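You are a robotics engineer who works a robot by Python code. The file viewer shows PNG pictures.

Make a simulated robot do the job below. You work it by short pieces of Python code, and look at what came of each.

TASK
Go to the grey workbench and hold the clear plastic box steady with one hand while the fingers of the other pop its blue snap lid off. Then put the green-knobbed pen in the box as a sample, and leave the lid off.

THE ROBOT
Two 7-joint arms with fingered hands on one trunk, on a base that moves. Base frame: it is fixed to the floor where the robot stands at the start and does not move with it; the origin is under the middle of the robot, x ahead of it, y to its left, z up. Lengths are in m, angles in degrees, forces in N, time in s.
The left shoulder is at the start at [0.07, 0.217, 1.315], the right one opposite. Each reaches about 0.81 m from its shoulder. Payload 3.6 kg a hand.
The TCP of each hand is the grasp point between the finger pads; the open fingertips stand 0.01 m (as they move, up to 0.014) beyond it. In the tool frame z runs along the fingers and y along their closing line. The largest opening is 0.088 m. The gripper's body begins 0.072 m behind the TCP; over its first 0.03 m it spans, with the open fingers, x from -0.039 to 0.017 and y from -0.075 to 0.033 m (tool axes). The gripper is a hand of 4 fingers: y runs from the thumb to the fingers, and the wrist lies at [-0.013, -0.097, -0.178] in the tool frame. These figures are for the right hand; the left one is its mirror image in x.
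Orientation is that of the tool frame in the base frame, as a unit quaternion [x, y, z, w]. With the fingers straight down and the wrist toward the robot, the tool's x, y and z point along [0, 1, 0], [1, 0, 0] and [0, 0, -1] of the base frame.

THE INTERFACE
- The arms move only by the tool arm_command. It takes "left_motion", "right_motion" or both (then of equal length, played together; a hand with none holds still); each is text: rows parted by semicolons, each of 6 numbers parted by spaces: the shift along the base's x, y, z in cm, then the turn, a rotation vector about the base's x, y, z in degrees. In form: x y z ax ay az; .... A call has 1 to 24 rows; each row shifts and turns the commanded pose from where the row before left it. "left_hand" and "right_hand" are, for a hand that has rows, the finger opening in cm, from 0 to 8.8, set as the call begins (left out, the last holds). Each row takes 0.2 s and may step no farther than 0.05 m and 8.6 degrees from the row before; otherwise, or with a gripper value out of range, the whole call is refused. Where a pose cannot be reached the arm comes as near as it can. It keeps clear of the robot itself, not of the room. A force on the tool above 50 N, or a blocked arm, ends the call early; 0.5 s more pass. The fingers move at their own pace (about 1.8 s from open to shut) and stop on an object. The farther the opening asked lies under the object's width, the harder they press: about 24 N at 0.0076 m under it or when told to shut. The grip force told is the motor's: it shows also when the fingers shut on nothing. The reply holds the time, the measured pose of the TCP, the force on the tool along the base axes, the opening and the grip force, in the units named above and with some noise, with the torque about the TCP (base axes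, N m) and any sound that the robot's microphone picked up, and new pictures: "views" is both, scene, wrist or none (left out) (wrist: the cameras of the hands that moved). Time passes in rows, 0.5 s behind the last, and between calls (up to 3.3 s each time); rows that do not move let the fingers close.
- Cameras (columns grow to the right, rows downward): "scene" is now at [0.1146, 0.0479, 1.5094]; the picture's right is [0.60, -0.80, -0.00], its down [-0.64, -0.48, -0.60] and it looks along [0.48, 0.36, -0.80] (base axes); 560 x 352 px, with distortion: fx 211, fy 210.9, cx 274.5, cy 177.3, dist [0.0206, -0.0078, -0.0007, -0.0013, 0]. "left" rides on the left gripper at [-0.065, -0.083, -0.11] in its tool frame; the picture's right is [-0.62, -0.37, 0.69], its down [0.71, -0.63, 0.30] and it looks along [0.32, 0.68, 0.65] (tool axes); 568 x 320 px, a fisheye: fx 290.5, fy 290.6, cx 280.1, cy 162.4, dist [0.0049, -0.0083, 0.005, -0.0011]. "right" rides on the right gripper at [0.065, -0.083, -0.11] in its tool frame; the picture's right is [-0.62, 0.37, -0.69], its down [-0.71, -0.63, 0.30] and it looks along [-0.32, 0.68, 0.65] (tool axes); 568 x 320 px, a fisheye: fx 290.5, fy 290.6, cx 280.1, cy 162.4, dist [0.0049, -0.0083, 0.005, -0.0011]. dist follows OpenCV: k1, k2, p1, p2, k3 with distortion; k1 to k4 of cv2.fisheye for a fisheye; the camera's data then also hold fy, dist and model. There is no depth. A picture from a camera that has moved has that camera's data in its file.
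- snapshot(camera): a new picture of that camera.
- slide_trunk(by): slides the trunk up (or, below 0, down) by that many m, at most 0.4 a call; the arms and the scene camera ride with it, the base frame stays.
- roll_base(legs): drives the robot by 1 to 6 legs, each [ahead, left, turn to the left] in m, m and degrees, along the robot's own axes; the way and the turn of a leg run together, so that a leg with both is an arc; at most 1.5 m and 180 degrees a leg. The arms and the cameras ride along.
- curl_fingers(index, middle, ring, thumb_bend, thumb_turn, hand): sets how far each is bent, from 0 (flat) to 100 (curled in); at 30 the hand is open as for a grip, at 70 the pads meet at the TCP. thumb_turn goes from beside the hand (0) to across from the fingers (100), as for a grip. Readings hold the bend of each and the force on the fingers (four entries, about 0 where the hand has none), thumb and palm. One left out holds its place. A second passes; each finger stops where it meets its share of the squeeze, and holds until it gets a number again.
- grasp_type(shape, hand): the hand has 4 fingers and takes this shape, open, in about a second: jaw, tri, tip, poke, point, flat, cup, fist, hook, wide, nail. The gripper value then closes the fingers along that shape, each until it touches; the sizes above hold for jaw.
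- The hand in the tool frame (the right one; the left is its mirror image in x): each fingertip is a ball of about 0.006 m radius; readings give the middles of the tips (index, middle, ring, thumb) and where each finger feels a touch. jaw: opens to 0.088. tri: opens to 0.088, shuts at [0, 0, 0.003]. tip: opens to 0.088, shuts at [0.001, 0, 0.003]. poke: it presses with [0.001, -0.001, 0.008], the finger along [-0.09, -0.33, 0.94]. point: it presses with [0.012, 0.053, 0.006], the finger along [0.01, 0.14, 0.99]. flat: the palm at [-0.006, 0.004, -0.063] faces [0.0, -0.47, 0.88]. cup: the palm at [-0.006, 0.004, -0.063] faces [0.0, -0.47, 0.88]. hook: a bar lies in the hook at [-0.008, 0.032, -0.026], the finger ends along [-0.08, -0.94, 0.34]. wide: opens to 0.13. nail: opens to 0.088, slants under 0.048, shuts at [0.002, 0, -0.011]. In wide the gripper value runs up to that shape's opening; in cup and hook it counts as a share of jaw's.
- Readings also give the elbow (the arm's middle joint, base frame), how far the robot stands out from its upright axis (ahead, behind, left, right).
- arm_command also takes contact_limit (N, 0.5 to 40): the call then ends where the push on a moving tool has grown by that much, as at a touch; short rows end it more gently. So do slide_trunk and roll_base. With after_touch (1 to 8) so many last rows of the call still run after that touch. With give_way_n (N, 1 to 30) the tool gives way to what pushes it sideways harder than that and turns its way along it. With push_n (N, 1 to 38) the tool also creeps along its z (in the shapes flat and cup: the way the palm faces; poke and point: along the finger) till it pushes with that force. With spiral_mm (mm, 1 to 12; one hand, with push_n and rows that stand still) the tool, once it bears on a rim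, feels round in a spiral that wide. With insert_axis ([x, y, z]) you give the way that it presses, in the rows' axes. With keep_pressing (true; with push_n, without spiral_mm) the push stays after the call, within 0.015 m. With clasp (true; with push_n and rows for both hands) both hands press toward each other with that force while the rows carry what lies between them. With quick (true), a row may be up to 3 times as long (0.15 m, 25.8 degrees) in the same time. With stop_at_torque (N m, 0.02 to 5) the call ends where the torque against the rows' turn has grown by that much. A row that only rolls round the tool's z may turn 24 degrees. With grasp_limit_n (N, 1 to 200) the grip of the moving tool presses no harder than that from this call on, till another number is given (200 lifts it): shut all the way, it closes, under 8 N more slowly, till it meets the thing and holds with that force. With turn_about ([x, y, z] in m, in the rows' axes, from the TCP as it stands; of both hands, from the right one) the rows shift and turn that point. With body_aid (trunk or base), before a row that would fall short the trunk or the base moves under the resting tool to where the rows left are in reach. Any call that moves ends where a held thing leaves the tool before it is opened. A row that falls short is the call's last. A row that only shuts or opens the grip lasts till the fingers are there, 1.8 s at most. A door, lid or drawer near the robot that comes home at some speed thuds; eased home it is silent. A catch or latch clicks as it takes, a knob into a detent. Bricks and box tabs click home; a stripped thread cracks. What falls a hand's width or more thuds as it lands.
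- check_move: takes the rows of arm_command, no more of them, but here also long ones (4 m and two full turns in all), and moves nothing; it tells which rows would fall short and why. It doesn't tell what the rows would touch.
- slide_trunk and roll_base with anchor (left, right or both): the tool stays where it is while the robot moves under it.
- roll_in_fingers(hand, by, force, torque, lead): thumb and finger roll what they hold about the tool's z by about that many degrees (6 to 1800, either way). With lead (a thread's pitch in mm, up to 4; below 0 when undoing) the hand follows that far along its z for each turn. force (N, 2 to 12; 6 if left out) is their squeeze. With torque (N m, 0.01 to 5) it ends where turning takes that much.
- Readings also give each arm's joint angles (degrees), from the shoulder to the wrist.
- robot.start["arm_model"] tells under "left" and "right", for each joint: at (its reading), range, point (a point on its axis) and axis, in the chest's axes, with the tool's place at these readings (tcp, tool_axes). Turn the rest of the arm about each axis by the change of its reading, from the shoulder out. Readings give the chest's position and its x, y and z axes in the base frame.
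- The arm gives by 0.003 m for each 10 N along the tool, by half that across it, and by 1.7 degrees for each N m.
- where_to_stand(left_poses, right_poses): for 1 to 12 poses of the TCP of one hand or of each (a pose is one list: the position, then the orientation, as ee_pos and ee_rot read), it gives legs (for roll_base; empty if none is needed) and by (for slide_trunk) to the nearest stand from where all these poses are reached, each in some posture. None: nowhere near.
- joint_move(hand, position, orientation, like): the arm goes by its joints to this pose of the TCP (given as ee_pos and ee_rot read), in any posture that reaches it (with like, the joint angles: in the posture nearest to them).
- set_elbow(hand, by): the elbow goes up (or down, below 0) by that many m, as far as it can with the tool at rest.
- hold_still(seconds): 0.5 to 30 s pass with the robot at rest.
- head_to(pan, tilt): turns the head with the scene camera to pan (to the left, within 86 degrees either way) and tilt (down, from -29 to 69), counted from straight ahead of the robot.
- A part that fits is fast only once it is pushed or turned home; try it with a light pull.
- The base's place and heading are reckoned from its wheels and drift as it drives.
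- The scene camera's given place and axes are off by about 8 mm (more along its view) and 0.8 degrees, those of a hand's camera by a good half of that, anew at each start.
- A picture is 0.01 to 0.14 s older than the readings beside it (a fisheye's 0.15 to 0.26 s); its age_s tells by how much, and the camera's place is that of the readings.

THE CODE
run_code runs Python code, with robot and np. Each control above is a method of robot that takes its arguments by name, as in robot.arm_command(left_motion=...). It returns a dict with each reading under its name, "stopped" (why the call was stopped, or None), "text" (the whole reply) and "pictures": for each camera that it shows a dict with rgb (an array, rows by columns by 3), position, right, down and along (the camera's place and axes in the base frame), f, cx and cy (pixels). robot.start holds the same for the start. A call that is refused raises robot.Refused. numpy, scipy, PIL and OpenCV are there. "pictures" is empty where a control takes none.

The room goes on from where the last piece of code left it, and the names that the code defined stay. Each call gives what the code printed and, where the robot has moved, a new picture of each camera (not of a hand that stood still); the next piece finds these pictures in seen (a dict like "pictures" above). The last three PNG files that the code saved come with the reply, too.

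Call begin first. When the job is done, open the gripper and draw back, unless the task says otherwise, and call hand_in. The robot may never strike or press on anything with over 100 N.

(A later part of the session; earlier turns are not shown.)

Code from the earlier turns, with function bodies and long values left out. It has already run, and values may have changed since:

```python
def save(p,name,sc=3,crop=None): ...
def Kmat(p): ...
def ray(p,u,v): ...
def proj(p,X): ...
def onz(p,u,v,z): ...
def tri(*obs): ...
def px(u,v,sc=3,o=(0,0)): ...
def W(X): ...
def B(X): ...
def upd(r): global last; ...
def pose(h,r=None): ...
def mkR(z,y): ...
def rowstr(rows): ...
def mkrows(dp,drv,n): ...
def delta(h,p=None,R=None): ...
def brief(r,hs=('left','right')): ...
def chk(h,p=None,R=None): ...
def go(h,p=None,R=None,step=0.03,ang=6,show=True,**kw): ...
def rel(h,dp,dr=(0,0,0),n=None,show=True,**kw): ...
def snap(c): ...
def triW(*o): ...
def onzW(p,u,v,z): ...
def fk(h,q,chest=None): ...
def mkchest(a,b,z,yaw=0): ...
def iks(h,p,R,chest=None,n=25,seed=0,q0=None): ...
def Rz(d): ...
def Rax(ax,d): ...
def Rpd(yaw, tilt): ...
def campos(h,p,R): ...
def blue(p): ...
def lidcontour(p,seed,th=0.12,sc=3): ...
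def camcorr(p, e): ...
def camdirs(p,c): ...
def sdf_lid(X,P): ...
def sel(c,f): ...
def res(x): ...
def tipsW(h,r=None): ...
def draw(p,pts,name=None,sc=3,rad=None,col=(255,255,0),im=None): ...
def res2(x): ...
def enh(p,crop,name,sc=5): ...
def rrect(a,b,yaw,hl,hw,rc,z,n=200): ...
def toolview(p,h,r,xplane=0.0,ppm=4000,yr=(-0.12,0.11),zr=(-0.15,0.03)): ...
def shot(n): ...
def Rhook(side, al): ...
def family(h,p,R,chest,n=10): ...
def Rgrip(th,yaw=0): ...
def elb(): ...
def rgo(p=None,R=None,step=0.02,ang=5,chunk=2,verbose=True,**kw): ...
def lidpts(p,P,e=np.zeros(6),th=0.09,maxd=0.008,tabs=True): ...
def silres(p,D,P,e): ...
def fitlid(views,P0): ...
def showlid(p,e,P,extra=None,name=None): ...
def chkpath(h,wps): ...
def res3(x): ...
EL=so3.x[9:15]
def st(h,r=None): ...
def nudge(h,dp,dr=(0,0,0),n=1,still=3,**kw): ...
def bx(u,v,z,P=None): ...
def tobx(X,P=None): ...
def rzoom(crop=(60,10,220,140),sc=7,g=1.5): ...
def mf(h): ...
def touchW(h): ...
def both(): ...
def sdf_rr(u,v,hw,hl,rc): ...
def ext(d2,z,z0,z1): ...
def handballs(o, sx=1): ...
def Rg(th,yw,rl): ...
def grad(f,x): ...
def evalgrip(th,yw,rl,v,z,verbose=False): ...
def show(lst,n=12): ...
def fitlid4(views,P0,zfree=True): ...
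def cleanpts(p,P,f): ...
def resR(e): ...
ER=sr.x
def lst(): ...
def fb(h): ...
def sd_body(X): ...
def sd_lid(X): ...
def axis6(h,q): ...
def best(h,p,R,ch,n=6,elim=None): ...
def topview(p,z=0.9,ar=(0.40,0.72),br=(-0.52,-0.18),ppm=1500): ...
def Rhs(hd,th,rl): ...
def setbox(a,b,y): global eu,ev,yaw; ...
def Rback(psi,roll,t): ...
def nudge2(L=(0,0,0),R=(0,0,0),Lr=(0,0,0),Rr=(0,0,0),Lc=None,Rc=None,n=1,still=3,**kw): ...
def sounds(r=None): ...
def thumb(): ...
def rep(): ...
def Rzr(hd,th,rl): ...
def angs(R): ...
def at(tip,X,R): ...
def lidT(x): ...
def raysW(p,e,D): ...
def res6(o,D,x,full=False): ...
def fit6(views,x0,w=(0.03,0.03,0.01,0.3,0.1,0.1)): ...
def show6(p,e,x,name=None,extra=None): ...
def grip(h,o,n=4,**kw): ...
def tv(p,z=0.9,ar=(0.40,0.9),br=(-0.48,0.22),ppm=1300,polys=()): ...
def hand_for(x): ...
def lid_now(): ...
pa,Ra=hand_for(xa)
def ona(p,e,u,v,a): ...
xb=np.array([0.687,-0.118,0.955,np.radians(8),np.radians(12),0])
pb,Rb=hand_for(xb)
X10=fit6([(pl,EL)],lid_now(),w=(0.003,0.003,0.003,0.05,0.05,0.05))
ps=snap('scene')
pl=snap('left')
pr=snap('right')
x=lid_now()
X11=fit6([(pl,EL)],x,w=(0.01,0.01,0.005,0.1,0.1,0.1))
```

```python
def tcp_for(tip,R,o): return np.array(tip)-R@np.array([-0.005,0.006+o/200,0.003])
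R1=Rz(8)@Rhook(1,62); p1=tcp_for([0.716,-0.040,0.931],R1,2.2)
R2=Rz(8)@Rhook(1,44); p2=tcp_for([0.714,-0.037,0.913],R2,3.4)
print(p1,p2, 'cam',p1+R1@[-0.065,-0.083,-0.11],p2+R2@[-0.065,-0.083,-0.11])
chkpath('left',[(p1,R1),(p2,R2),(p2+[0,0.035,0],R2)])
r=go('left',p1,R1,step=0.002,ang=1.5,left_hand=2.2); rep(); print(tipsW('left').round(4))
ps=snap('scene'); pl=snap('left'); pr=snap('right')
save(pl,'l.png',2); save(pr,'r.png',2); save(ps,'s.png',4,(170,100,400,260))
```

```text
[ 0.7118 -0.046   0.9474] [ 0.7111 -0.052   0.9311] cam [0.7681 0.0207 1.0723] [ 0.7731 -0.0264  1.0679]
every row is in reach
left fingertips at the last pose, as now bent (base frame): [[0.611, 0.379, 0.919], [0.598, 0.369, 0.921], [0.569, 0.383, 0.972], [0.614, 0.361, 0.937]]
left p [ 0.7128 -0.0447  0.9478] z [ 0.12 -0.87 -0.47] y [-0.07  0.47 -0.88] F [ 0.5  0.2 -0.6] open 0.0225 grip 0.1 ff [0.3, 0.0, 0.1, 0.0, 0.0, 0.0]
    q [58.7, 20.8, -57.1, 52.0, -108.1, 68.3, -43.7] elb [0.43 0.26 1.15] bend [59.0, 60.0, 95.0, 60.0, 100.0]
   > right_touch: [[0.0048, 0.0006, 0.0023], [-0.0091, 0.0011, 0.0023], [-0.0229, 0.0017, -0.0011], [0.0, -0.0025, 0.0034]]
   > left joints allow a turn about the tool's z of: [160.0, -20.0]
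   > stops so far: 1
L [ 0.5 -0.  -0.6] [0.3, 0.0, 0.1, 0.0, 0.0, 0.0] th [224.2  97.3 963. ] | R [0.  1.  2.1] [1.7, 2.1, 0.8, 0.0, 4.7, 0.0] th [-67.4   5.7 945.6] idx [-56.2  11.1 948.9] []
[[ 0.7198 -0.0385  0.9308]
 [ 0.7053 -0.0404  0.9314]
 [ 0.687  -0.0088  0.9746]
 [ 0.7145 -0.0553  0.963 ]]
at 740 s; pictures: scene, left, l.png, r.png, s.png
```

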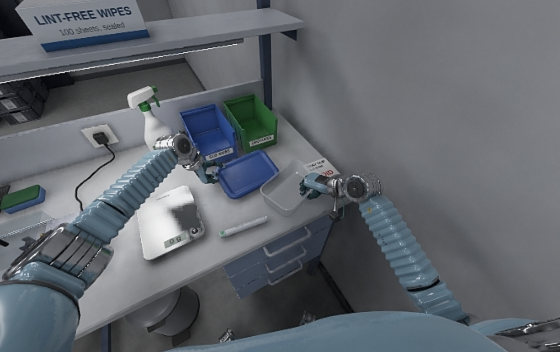

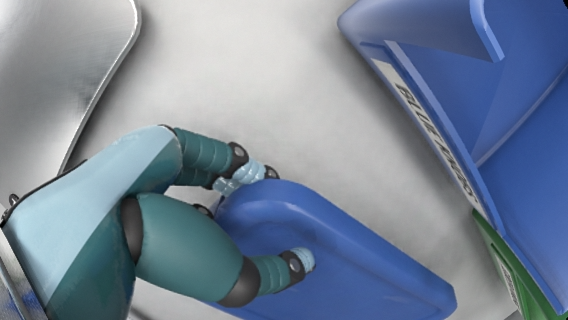

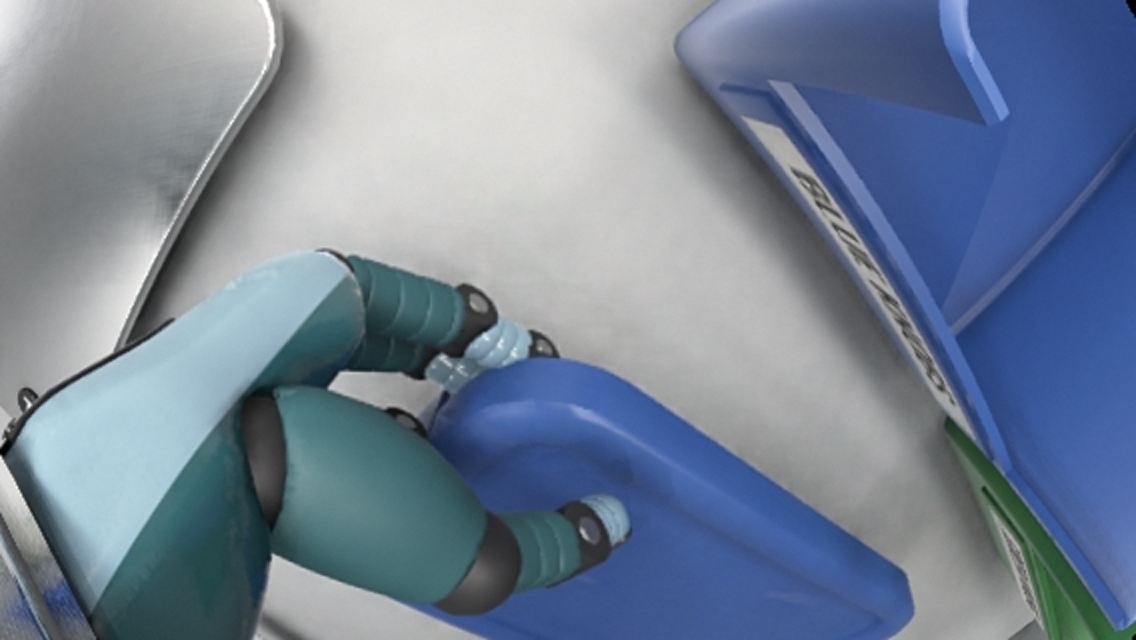

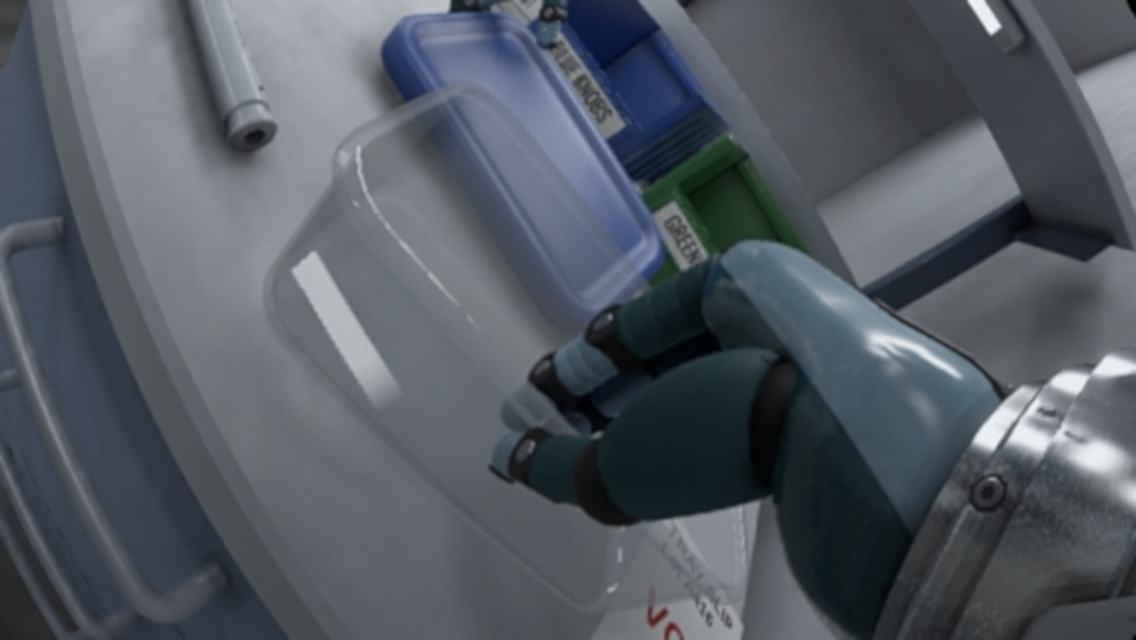

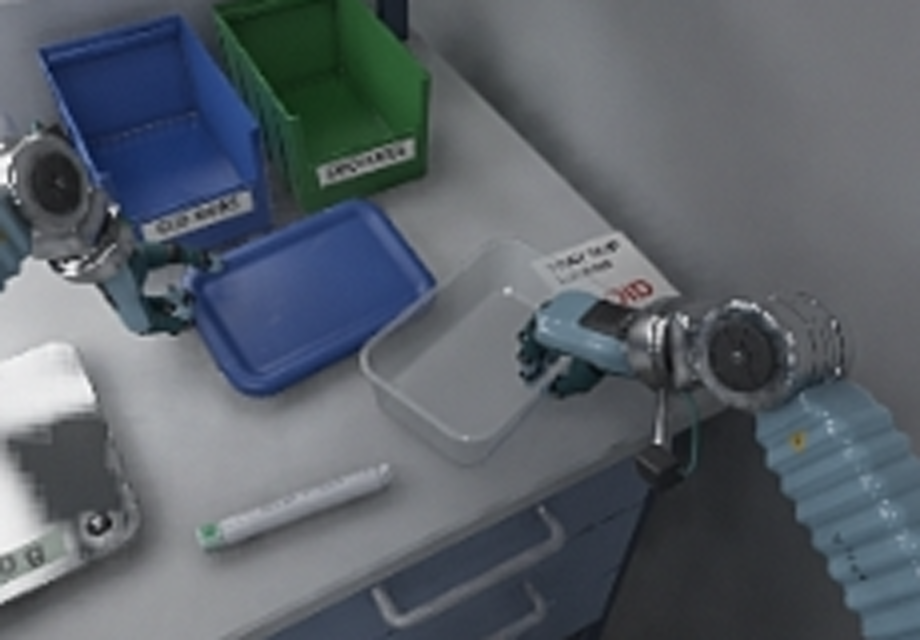

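```python
r=go('left',p2,R2,step=0.002,ang=1.5,left_hand=3.4); rep(); print(tipsW('left').round(4))
pa_=snap('scene')
r=nudge('left',[-0.003,0.032,0.0],n=12,still=2); rep(); print(tipsW('left').round(4))
ps=snap('scene'); pl=snap('left'); pr=snap('right')
save(pl,'l.png',2); save(pr,'r.png',2); save(ps,'s.png',4,(170,100,400,260))
```

```text
left p [ 0.7105 -0.0532  0.9313] z [ 0.1  -0.69 -0.72] y [-0.1   0.71 -0.69] F [-0.3 -0.1  0.2] open 0.0331 grip 0.1 ff [0.1, 0.2, 0.0, 0.0, 0.0, 0.1]
    q [68.2, 6.4, -65.4, 30.8, -114.6, 77.0, -43.1] elb [0.432 0.186 1.183] bend [54.0, 55.0, 95.0, 55.0, 100.0]
   > right_touch: [[0.0052, 0.001, 0.0026], [-0.0091, 0.0008, 0.0019], [-0.0234, 0.0017, -0.0013], [-0.0002, -0.0018, 0.0023]]
   > left joints allow a turn about the tool's z of: [180.0, 0.0]
   > stops so far: 1
L [-0.4 -0.   0.2] [0.1, 0.2, 0.0, 0.0, 0.0, 0.1] th [216.7  83.3 945.7] | R [0.3 0.6 0.6] [1.9, 2.0, 0.8, 0.1, 4.6, 0.0] th [-67.4   5.7 945.5] idx [-56.2  11.1 948.8] []
[[ 0.7161 -0.0379  0.9128]
 [ 0.7013 -0.0392  0.9127]
 [ 0.6861 -0.0271  0.9688]
 [ 0.7125 -0.0711  0.9457]]
left [ 0.7079 -0.0215  0.9302] F [-0.6 -0.6 -0.5] ff [0.0, 0.2, 0.1, 0.0, 0.0, 0.0] bend [54.0, 55.0, 95.0, 55.0, 100.0] [] 
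L [ 0.4  0.1 -0.3] [0.0, 0.2, 0.1, 0.0, 0.0, 0.0] th [225.7 113.8 944.7] | R [-0.1  0.   0.4] [2.0, 2.1, 0.7, 0.0, 4.6, 0.0] th [-67.4   5.7 945.6] idx [-56.2  11.1 948.9] []
[[ 0.7135 -0.0063  0.9116]
 [ 0.6986 -0.0076  0.9116]
 [ 0.6834  0.0045  0.9676]
 [ 0.7099 -0.0394  0.9447]]
at 745 s; pictures: scene, left, l.png, r.png, s.png
```

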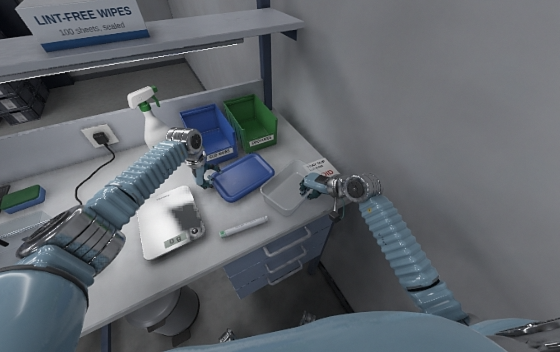

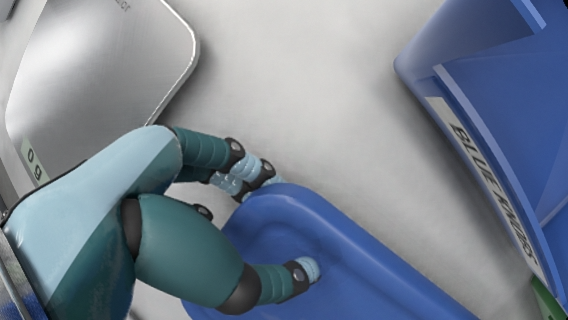

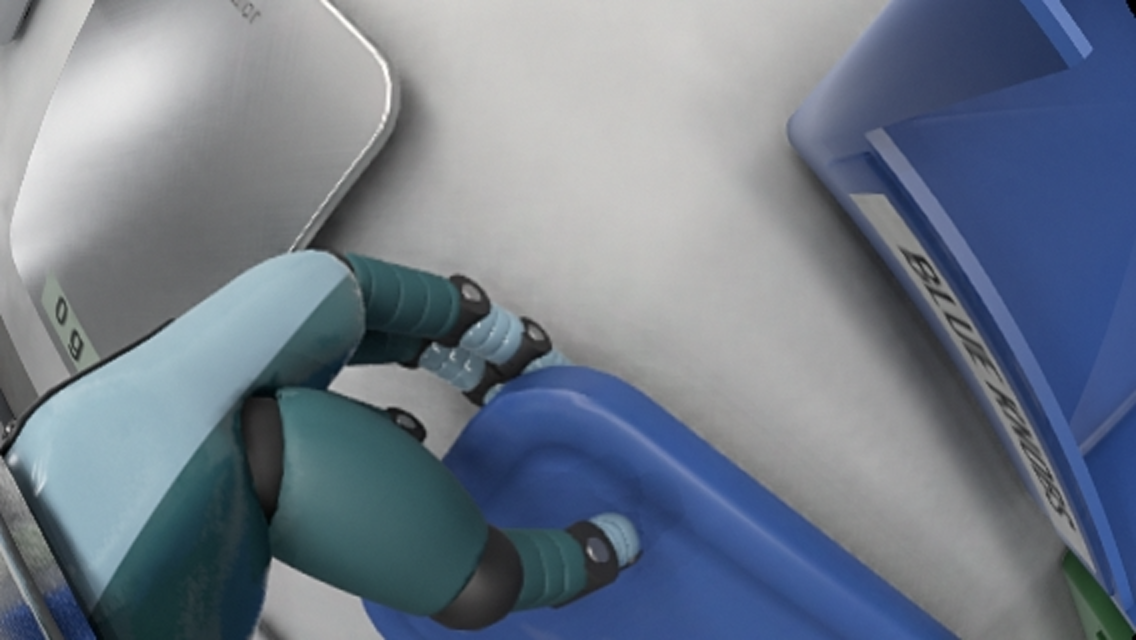

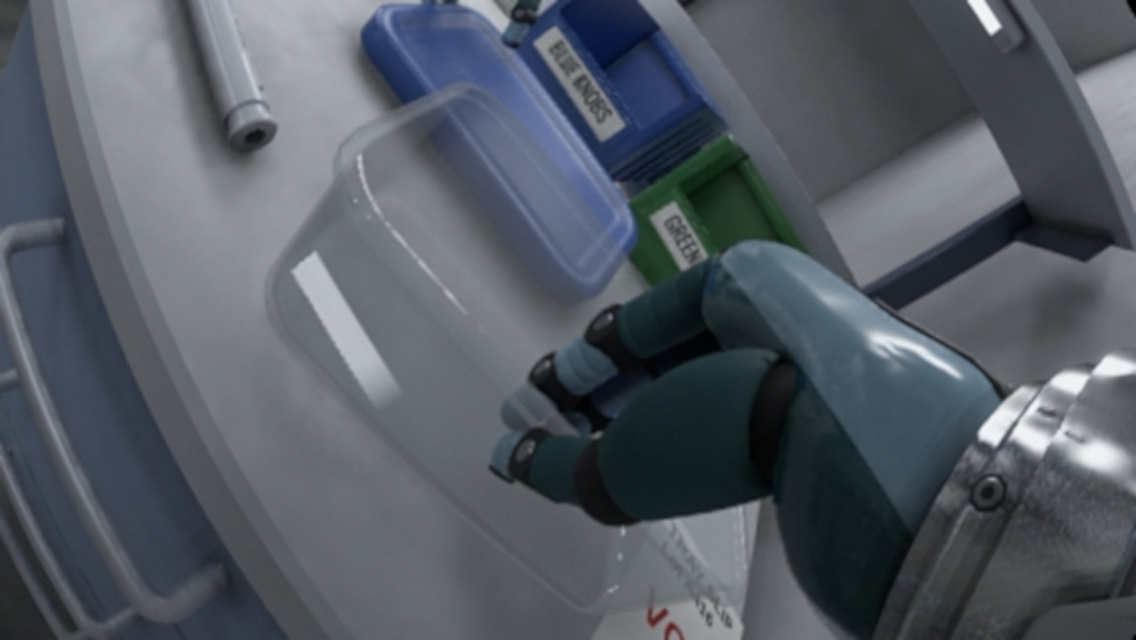

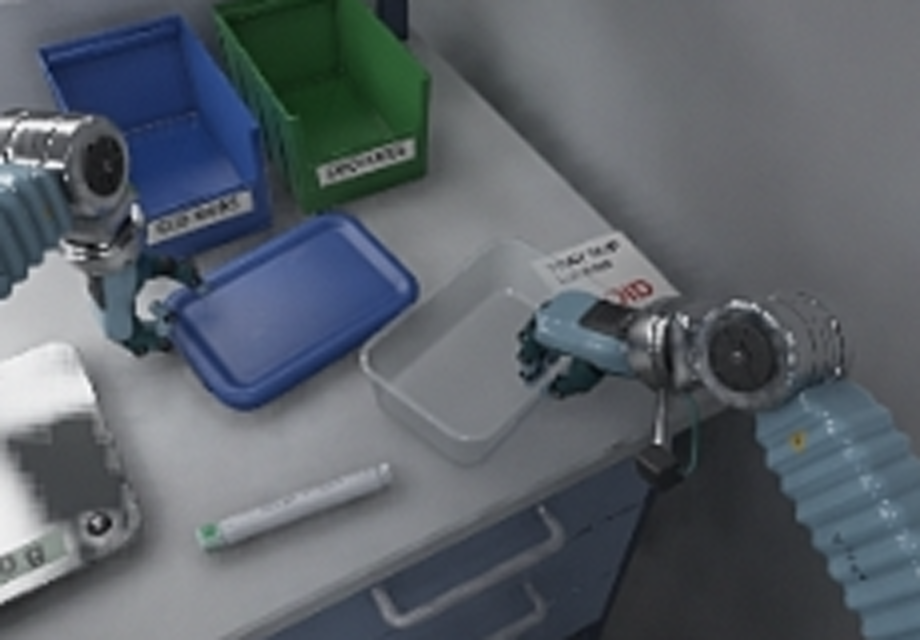

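```python
p,R=pose('left'); y=R[:,1]
for o0,o1 in ((3.4,5.2),(5.2,7.0),(7.0,8.4)):
    nudge('left',-y*(o1-o0)/200+np.array([0,-0.003,0]),n=4,still=1)
    grip('left',o1,n=3); print(tipsW('left')[:2].round(4))
ps=snap('scene'); pl=snap('left'); pr=snap('right')
save(pl,'l.png',2); save(pr,'r.png',2); save(ps,'s.png',4,(170,100,400,260))
```

```text
left [ 0.7082 -0.0322  0.9369] F [-0.   0.4  0. ] ff [0.0, 0.1, 0.1, 0.1, 0.1, 0.0] bend [54.0, 55.0, 95.0, 55.0, 100.0] [] 
left open 0.051 grip 0.0 ff [0.1, 0.1, 0.0, 0.0, 0.0, 0.0] F [-0.   0.1 -0.3] []
[[ 0.7135 -0.0118  0.9117]
 [ 0.6984 -0.0124  0.9134]]
left [ 0.7086 -0.0413  0.9429] F [ 0.7  1.1 -1.2] ff [0.0, 0.3, 0.1, 0.1, 0.0, 0.1] bend [47.0, 47.0, 95.0, 48.0, 100.0] [] 
left open 0.071 grip 0.0 ff [0.0, 0.3, 0.1, 0.0, 0.1, 0.0] F [ 0.  -0.  -0.2] []
[[ 0.7129 -0.0131  0.9115]
 [ 0.698  -0.0149  0.9124]]
left [ 0.7099 -0.0483  0.9482] F [ 0.  -0.1 -0.5] ff [0.1, 0.2, 0.0, 0.1, 0.0, 0.0] bend [38.0, 38.0, 95.0, 38.0, 99.0] [] 
left open 0.079 grip 0.1 ff [0.1, 0.1, 0.1, 0.0, 0.0, 0.1] F [ 0.  -0.  -0.3] []
[[ 0.7125 -0.0153  0.9124]
 [ 0.6985 -0.0161  0.9126]]
at 757 s; pictures: scene, left, l.png, r.png, s.png
```

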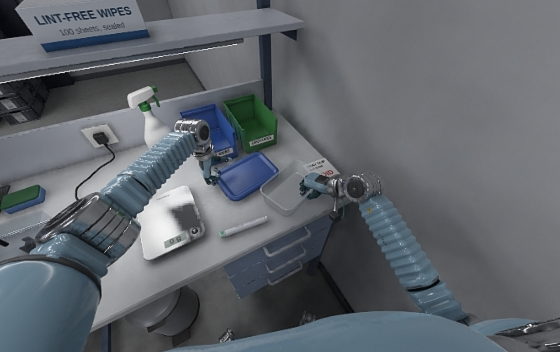

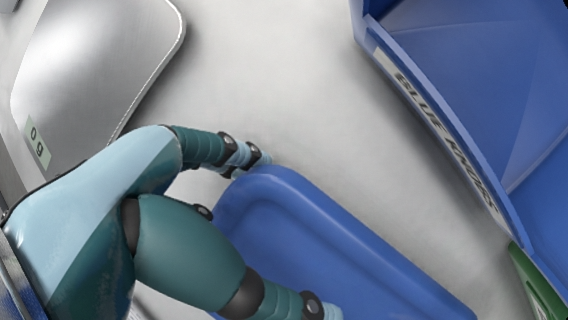

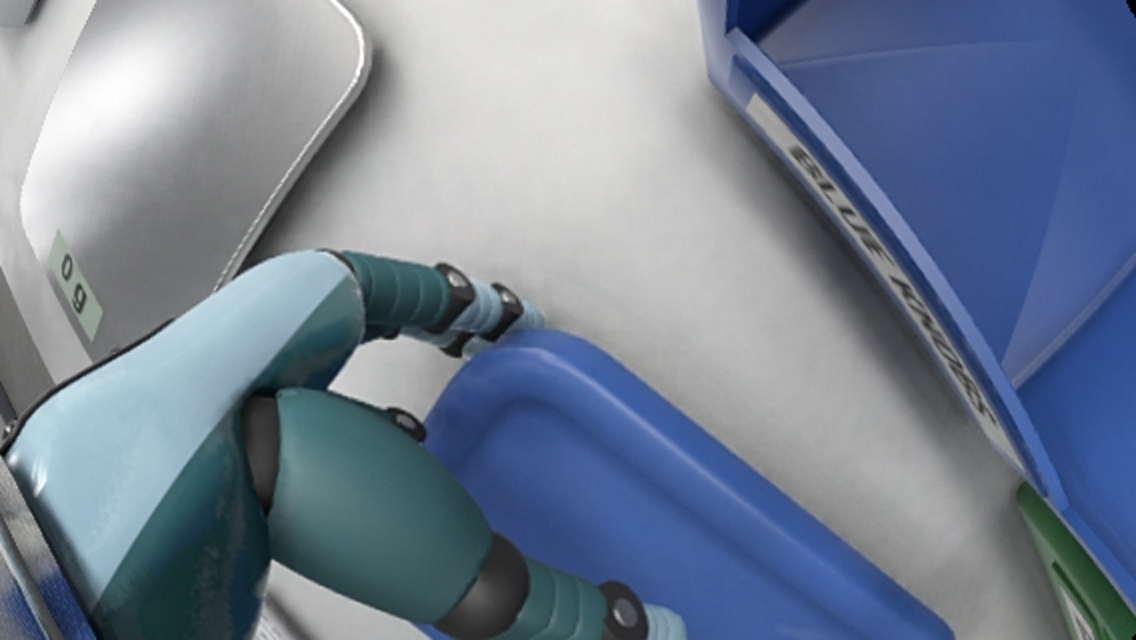

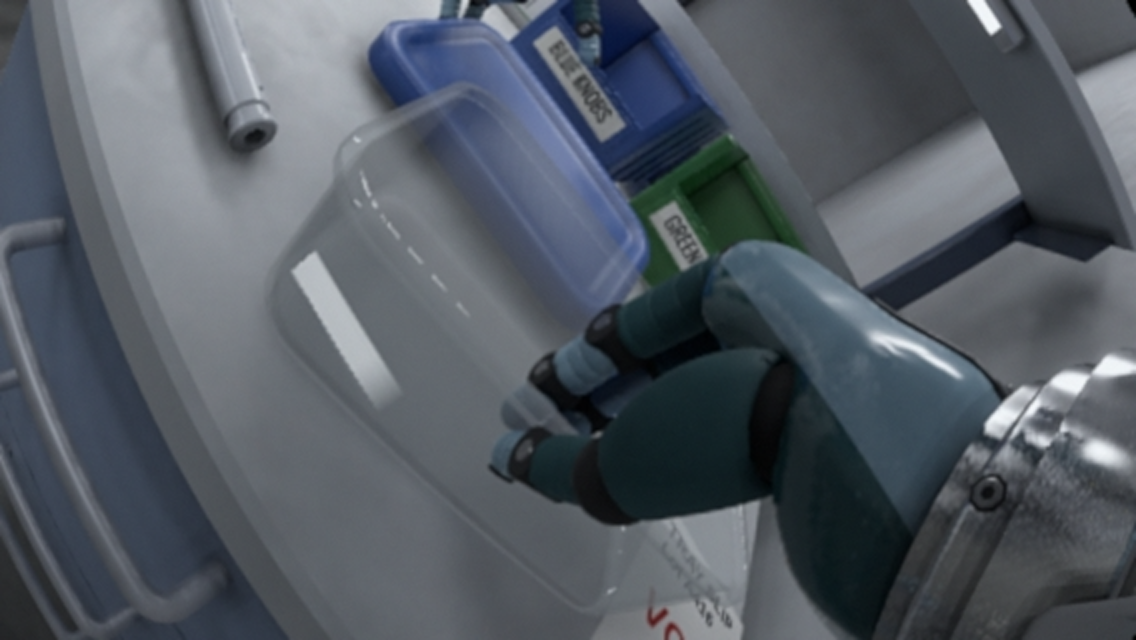

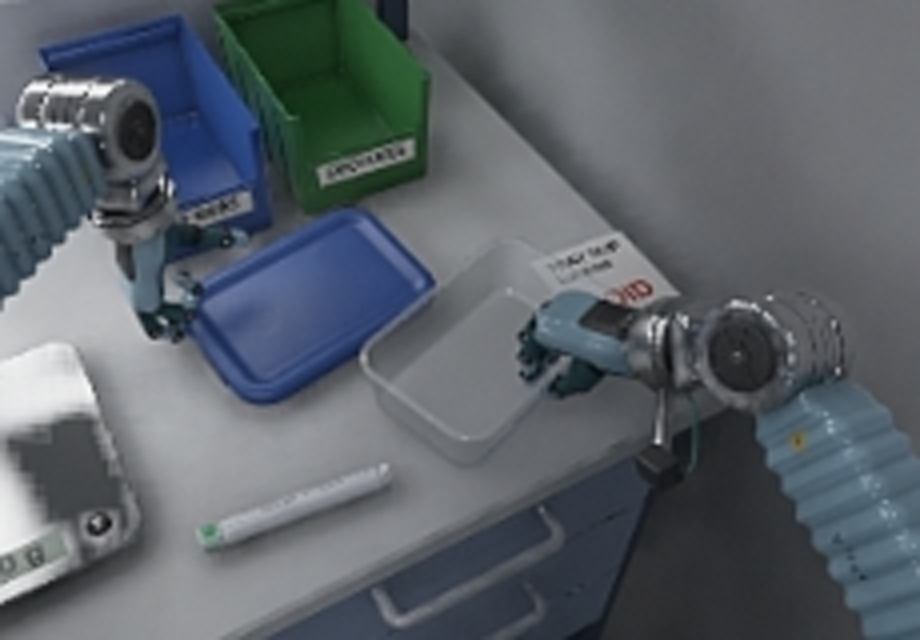

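```python
r=nudge('left',[0,0.001,-0.003],n=2,still=1)
r=nudge('left',[0,0.02,0.0],n=6,still=2); rep(); print(tipsW('left').round(4))
ps=snap('scene'); pl=snap('left'); pr=snap('right')
save(pl,'l.png',2); save(pr,'r.png',2); save(ps,'s.png',4,(170,100,400,260))
```

```text
left [ 0.71   -0.0481  0.9451] F [ 0.3 -0.2 -0.2] ff [0.0, 0.2, 0.0, 0.0, 0.0, 0.0] bend [33.0, 32.0, 95.0, 35.0, 98.0] [] 
left [ 0.7096 -0.0281  0.9457] F [-0.3  0.9 -0.3] ff [0.0, 0.0, 0.0, 0.0, 0.0, 0.0] bend [33.0, 32.0, 95.0, 35.0, 98.0] [] 
L [-0.6  0.4 -0.1] [0.0, 0.0, 0.0, 0.0, 0.0, 0.0] th [220.9  89.4 978.9] | R [0.3 0.5 0.4] [2.1, 2.2, 0.7, 0.0, 4.7, 0.1] th [-67.4   5.9 945.6] idx [-56.2  11.3 948.9] []
[[ 0.7121  0.0046  0.9101]
 [ 0.6981  0.0038  0.9103]
 [ 0.6851 -0.002   0.9831]
 [ 0.7142 -0.0638  0.9789]]
at 759 s; pictures: scene, left, l.png, r.png, s.png
```

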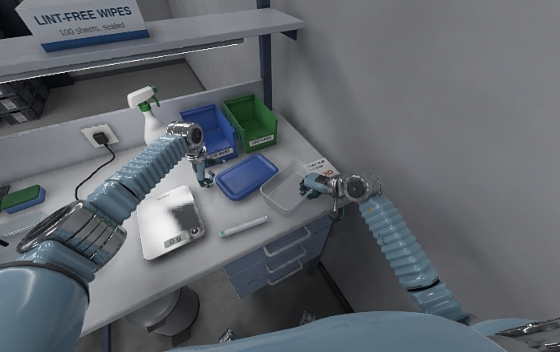

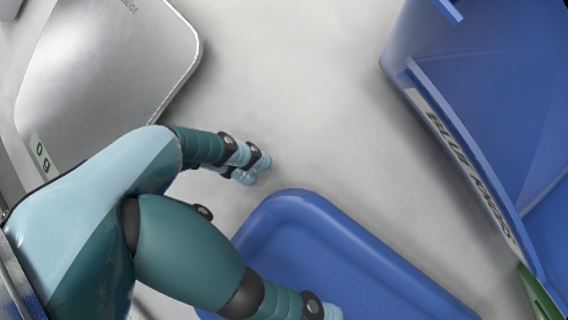

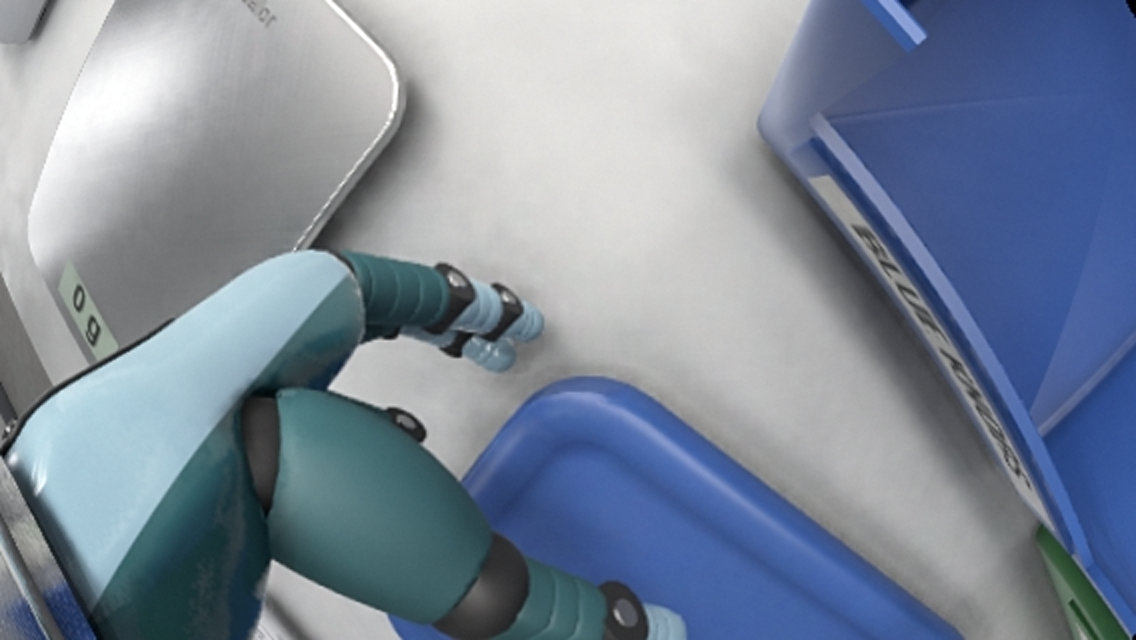

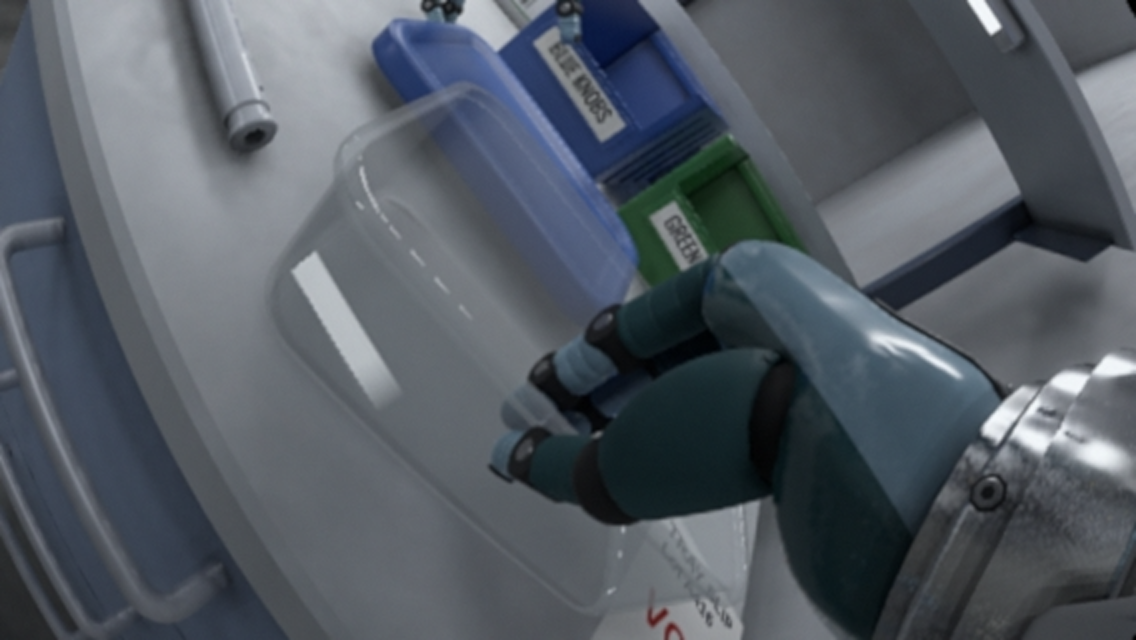

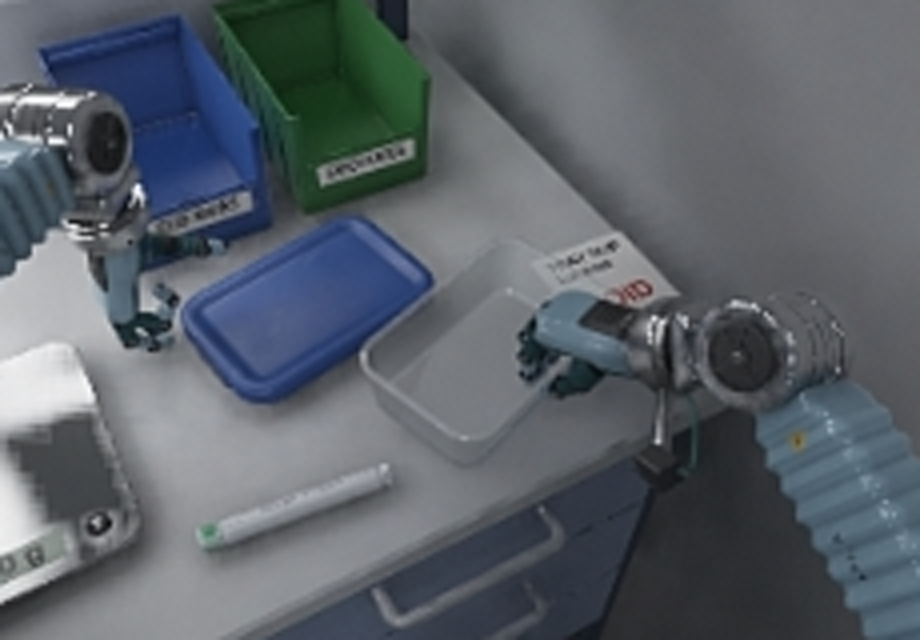

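```python
p,R=pose('left')
r=go('left',p+[-0.03,0.005,0.05],R,step=0.008)
p,R=pose('left')
r=go('left',p+[-0.05,0.01,0.05],R,step=0.015)
ps=snap('scene'); pl=snap('left'); pr=snap('right')
X12=fit6([(pl,EL)],np.array([0.675,-0.115,0.9195,0.25,0,0]),w=(0.03,0.03,0.003,0.3,0.02,0.02))
show6(pl,EL,X12,'l.png'); show6(pr,ER,X12,'r.png'); save(ps,'s.png',4,(170,100,400,260))
Rp=Rpd(-4,0)
chkpath('left',[([0.55,0.0,1.06],Rpd(50,-10)),([0.485,-0.03,1.03],Rp),([0.485,-0.03,0.915],Rp),([0.485,-0.03,1.02],Rp),([0.53,-0.23,1.02],Rpd(8,0)),([0.53,-0.23,0.92],Rpd(8,0))])
```

```text
left p [ 0.6804 -0.0224  0.9952] z [ 0.1  -0.69 -0.72] y [-0.1   0.71 -0.7 ] F [ 0.4 -0.5 -0.1] open 0.079 grip 0.1 ff [0.0, 0.1, 0.0, 0.0, 0.1, 0.1]
    q [64.6, 23.6, -61.5, 64.2, -114.9, 88.5, -30.2] elb [0.44  0.267 1.178] bend [33.0, 32.0, 95.0, 35.0, 98.0]
   > right_touch: [[0.0048, 0.0008, 0.0029], [-0.0089, 0.0005, 0.0016], [-0.0232, 0.0006, -0.0015], [-0.0005, -0.0027, 0.0019]]
   > left joints allow a turn about the tool's z of: [230.0, -50.0]
   > stops so far: 1
left p [ 0.6292 -0.0123  1.0442] z [ 0.09 -0.69 -0.72] y [-0.1   0.71 -0.7 ] F [-0.3  0.1  0.2] open 0.079 grip 0.0 ff [0.0, 0.0, 0.0, 0.0, 0.1, 0.0]
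    q [63.6, 31.7, -59.3, 84.2, -111.8, 95.9, -19.7] elb [0.436 0.306 1.184] bend [33.0, 32.0, 95.0, 35.0, 98.0]
   > right_touch: [[0.0056, 0.001, 0.0027], [-0.0092, 0.0001, 0.0026], [-0.0235, 0.0013, -0.001], [0.0001, -0.0035, 0.0038]]
   > left joints allow a turn about the tool's z of: [260.0, -210.0]
   > stops so far: 1
lid6 [ 0.678  -0.1244  0.9238] yaw,rollU,pitchV [12.6  0.9  0.7] rms 0.31 [170]
left hand would fall short: row 5, 6 (row 5: the arm would meet the robot's body; short by 0.012 m and 1.0 degrees; no clear posture reaches the last pose from here; it does with the base 0.0 m ahead and -0.1 to the left; it does with the tool turned by [-11.0, -10.0, 0.0] degrees about the base axes; with body_aid the robot looks for a place from which the rows are in reach)
left fingertips at the last pose, as now bent (base frame): [[0.611, 0.118, 0.918], [0.603, 0.129, 0.918], [0.553, 0.105, 0.967], [0.534, 0.061, 0.918]]
at 763 s; pictures: scene, left, l.png, r.png, s.png
```

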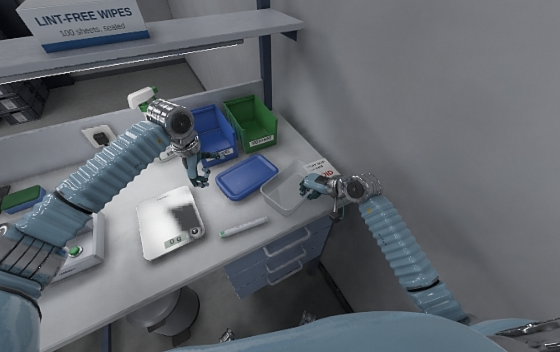

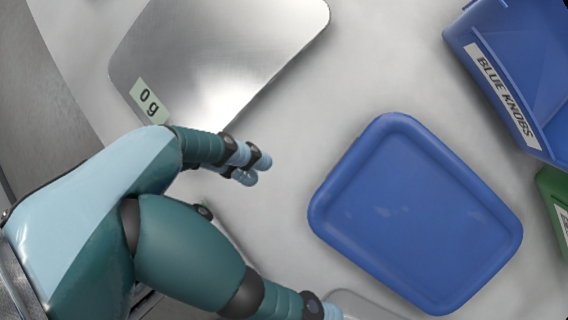

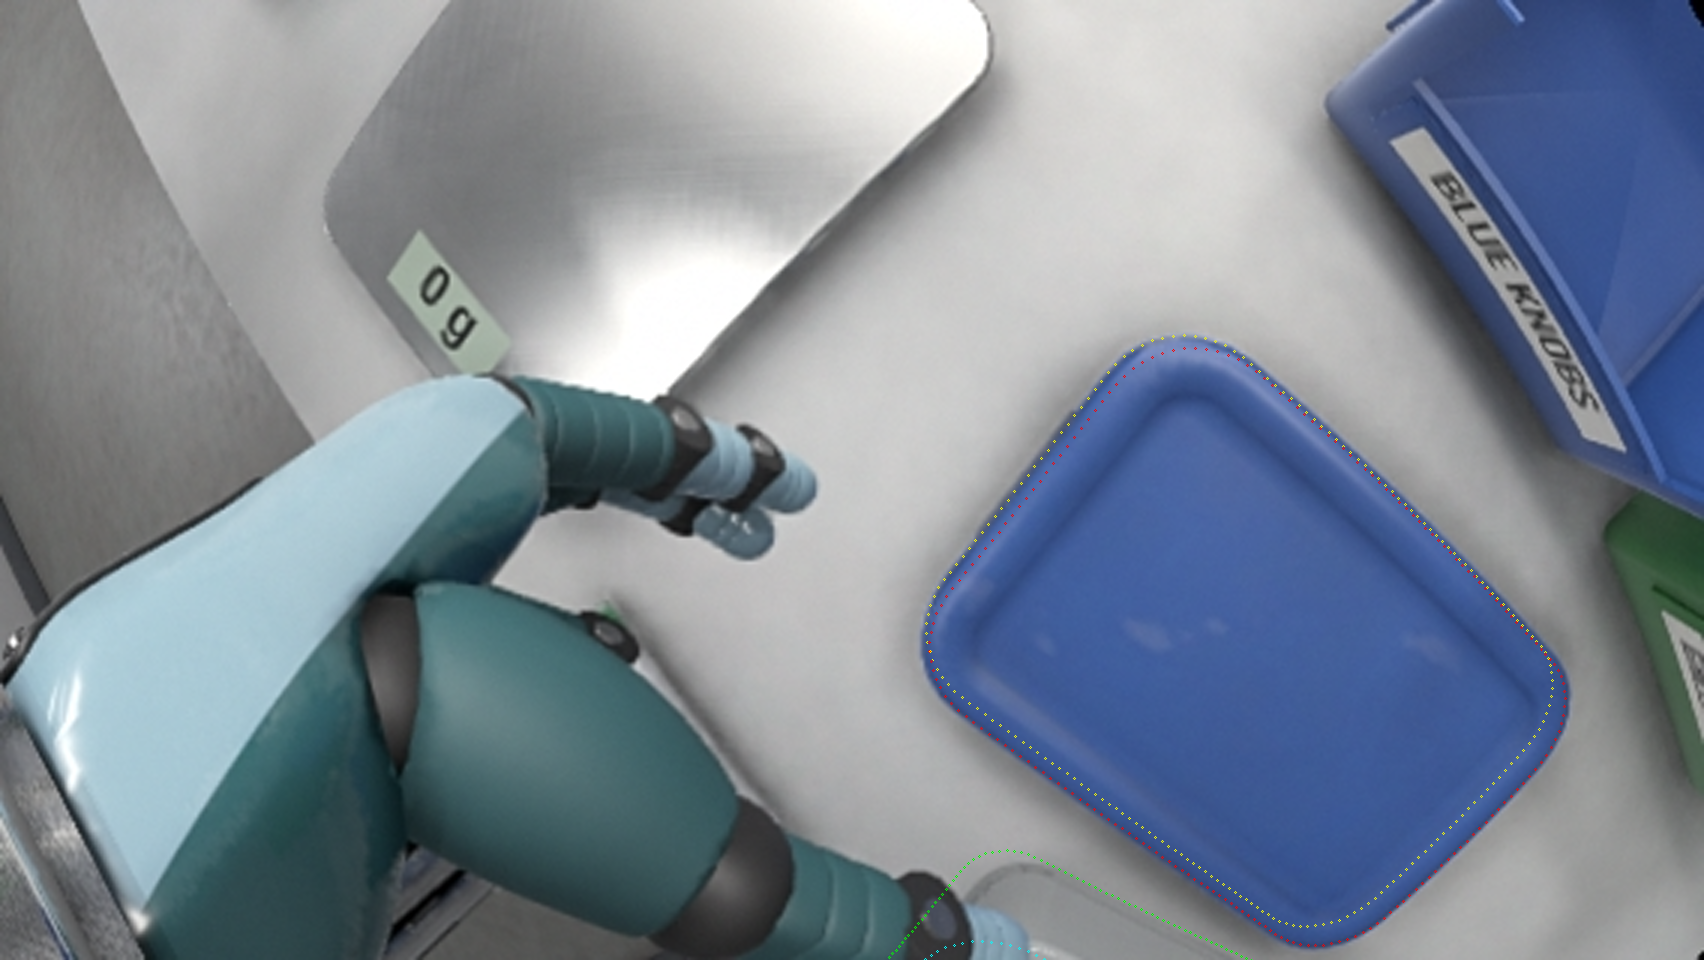

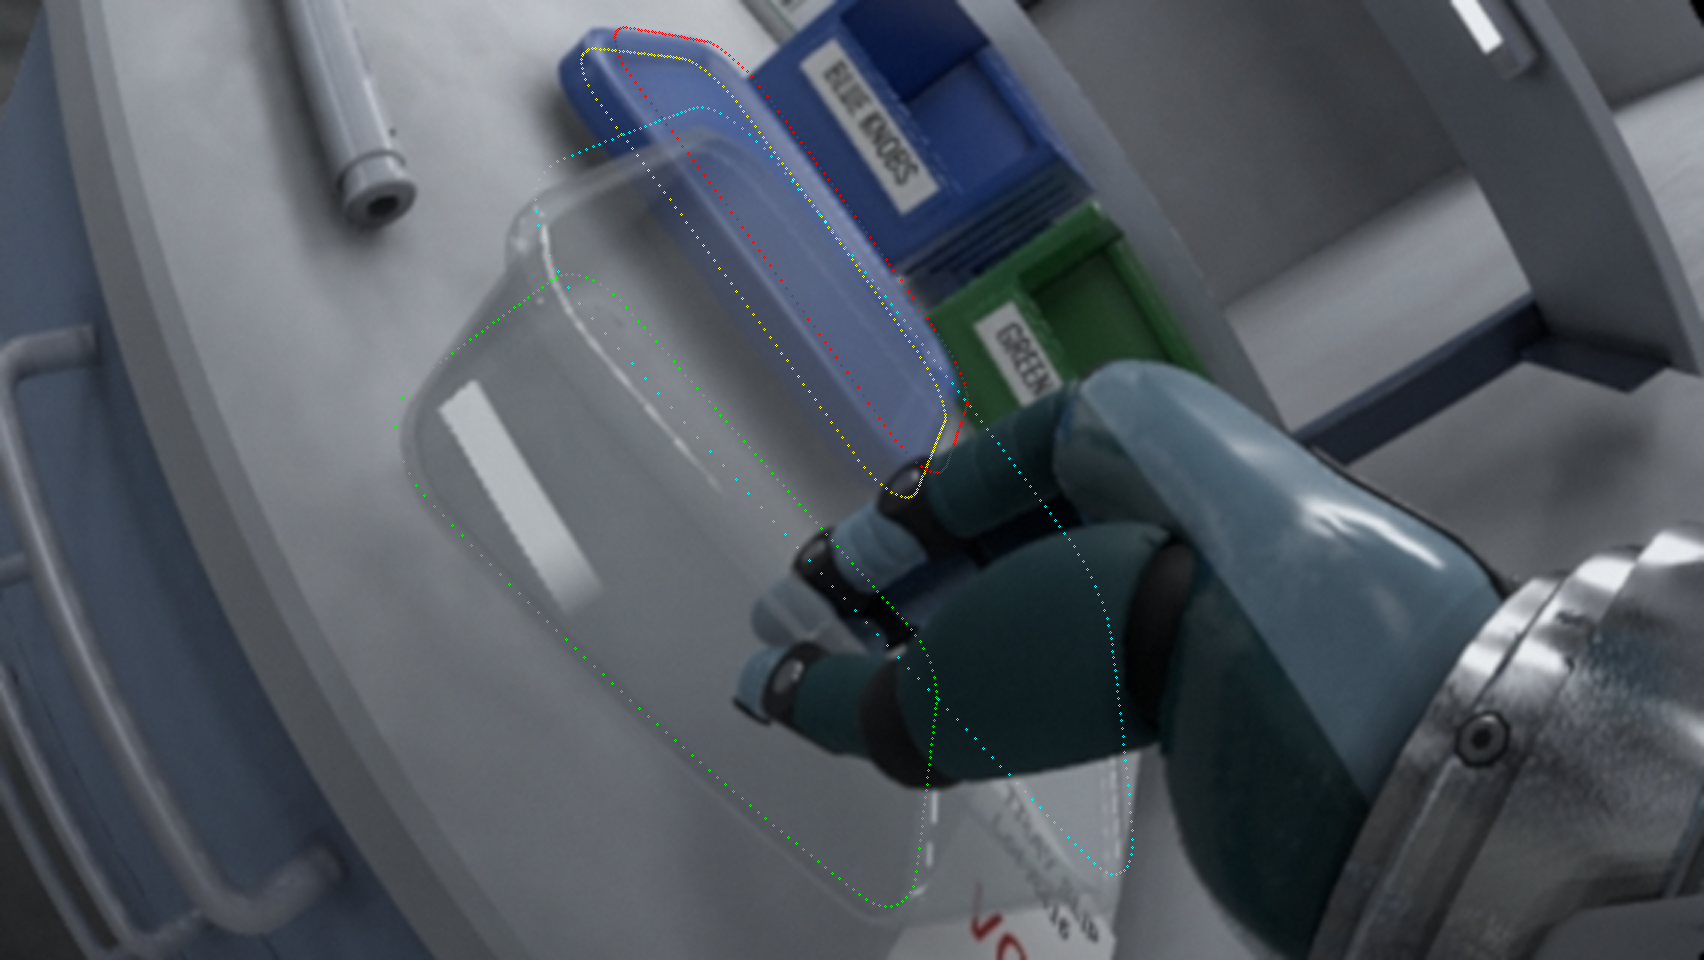

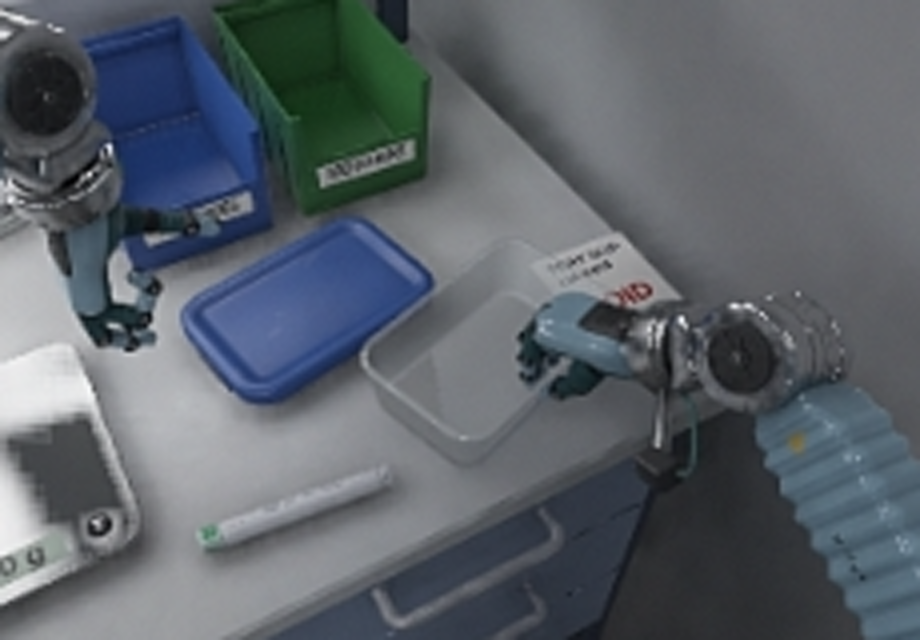

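```python
p,R=pose('right'); c=np.array([0.541,-0.231,p[2]]); c2=np.array([0.534,-0.229,p[2]])
dY=-14
pn=c2+Rz(dY)@(p-c); Rn=Rz(dY)@R
print(p,pn); chkpath('right',[(pn,Rn)])
r=rgo(pn,Rn,step=0.002,ang=1.0,chunk=5); rep()
setbox(0.534,-0.229,np.radians(7))
ps=snap('scene'); pl=snap('left'); pr=snap('right')
show6(pl,EL,X12,'l.png'); show6(pr,ER,X12,'r.png'); save(ps,'s.png',4,(170,100,400,260))
```

```text
[ 0.4805 -0.2433  0.9503] [ 0.4723 -0.2263  0.9503]
every row is in reach
right fingertips at the last pose, as now bent (base frame): [[0.522, 0.072, 0.949], [0.531, 0.061, 0.949], [0.54, 0.05, 0.952], [0.516, 0.061, 0.945]]
elbow b: [-0.251, -0.221, -0.205]
right p [ 0.4726 -0.2264  0.9505] z [ 0.27  0.03 -0.96] y [0.95 0.12 0.27] F [ 0.2  0.5 -0.1] open 0.0 grip 5.1 ff [2.0, 2.0, 0.7, 0.0, 4.7, 0.0]
    q [-6.2, 12.5, -4.1, 118.9, -153.4, 59.9, 163.8] elb [ 0.025 -0.205  1.006] bend [70.0, 70.0, 70.0, 70.0, 100.0]
   > right_touch: [[0.0053, 0.0015, 0.0031], [-0.0077, 0.0008, 0.0026], [-0.0231, 0.001, -0.0011], [-0.0009, -0.0031, 0.0033]]
   > right joints allow a turn about the tool's z of: [10.0, -310.0]
   > stops so far: 1
L [-0.1 -0.2  0.4] [0.0, 0.1, 0.1, 0.0, 0.0, 0.0] th [ 151.6  132.8 1077.6] | R [ 0.3  0.4 -0.1] [2.0, 2.0, 0.7, 0.0, 4.7, 0.0] th [-68.4  25.8 945.8] idx [-56.3  28.4 949. ] []
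at 767 s; pictures: scene, right, l.png, r.png, s.png
```

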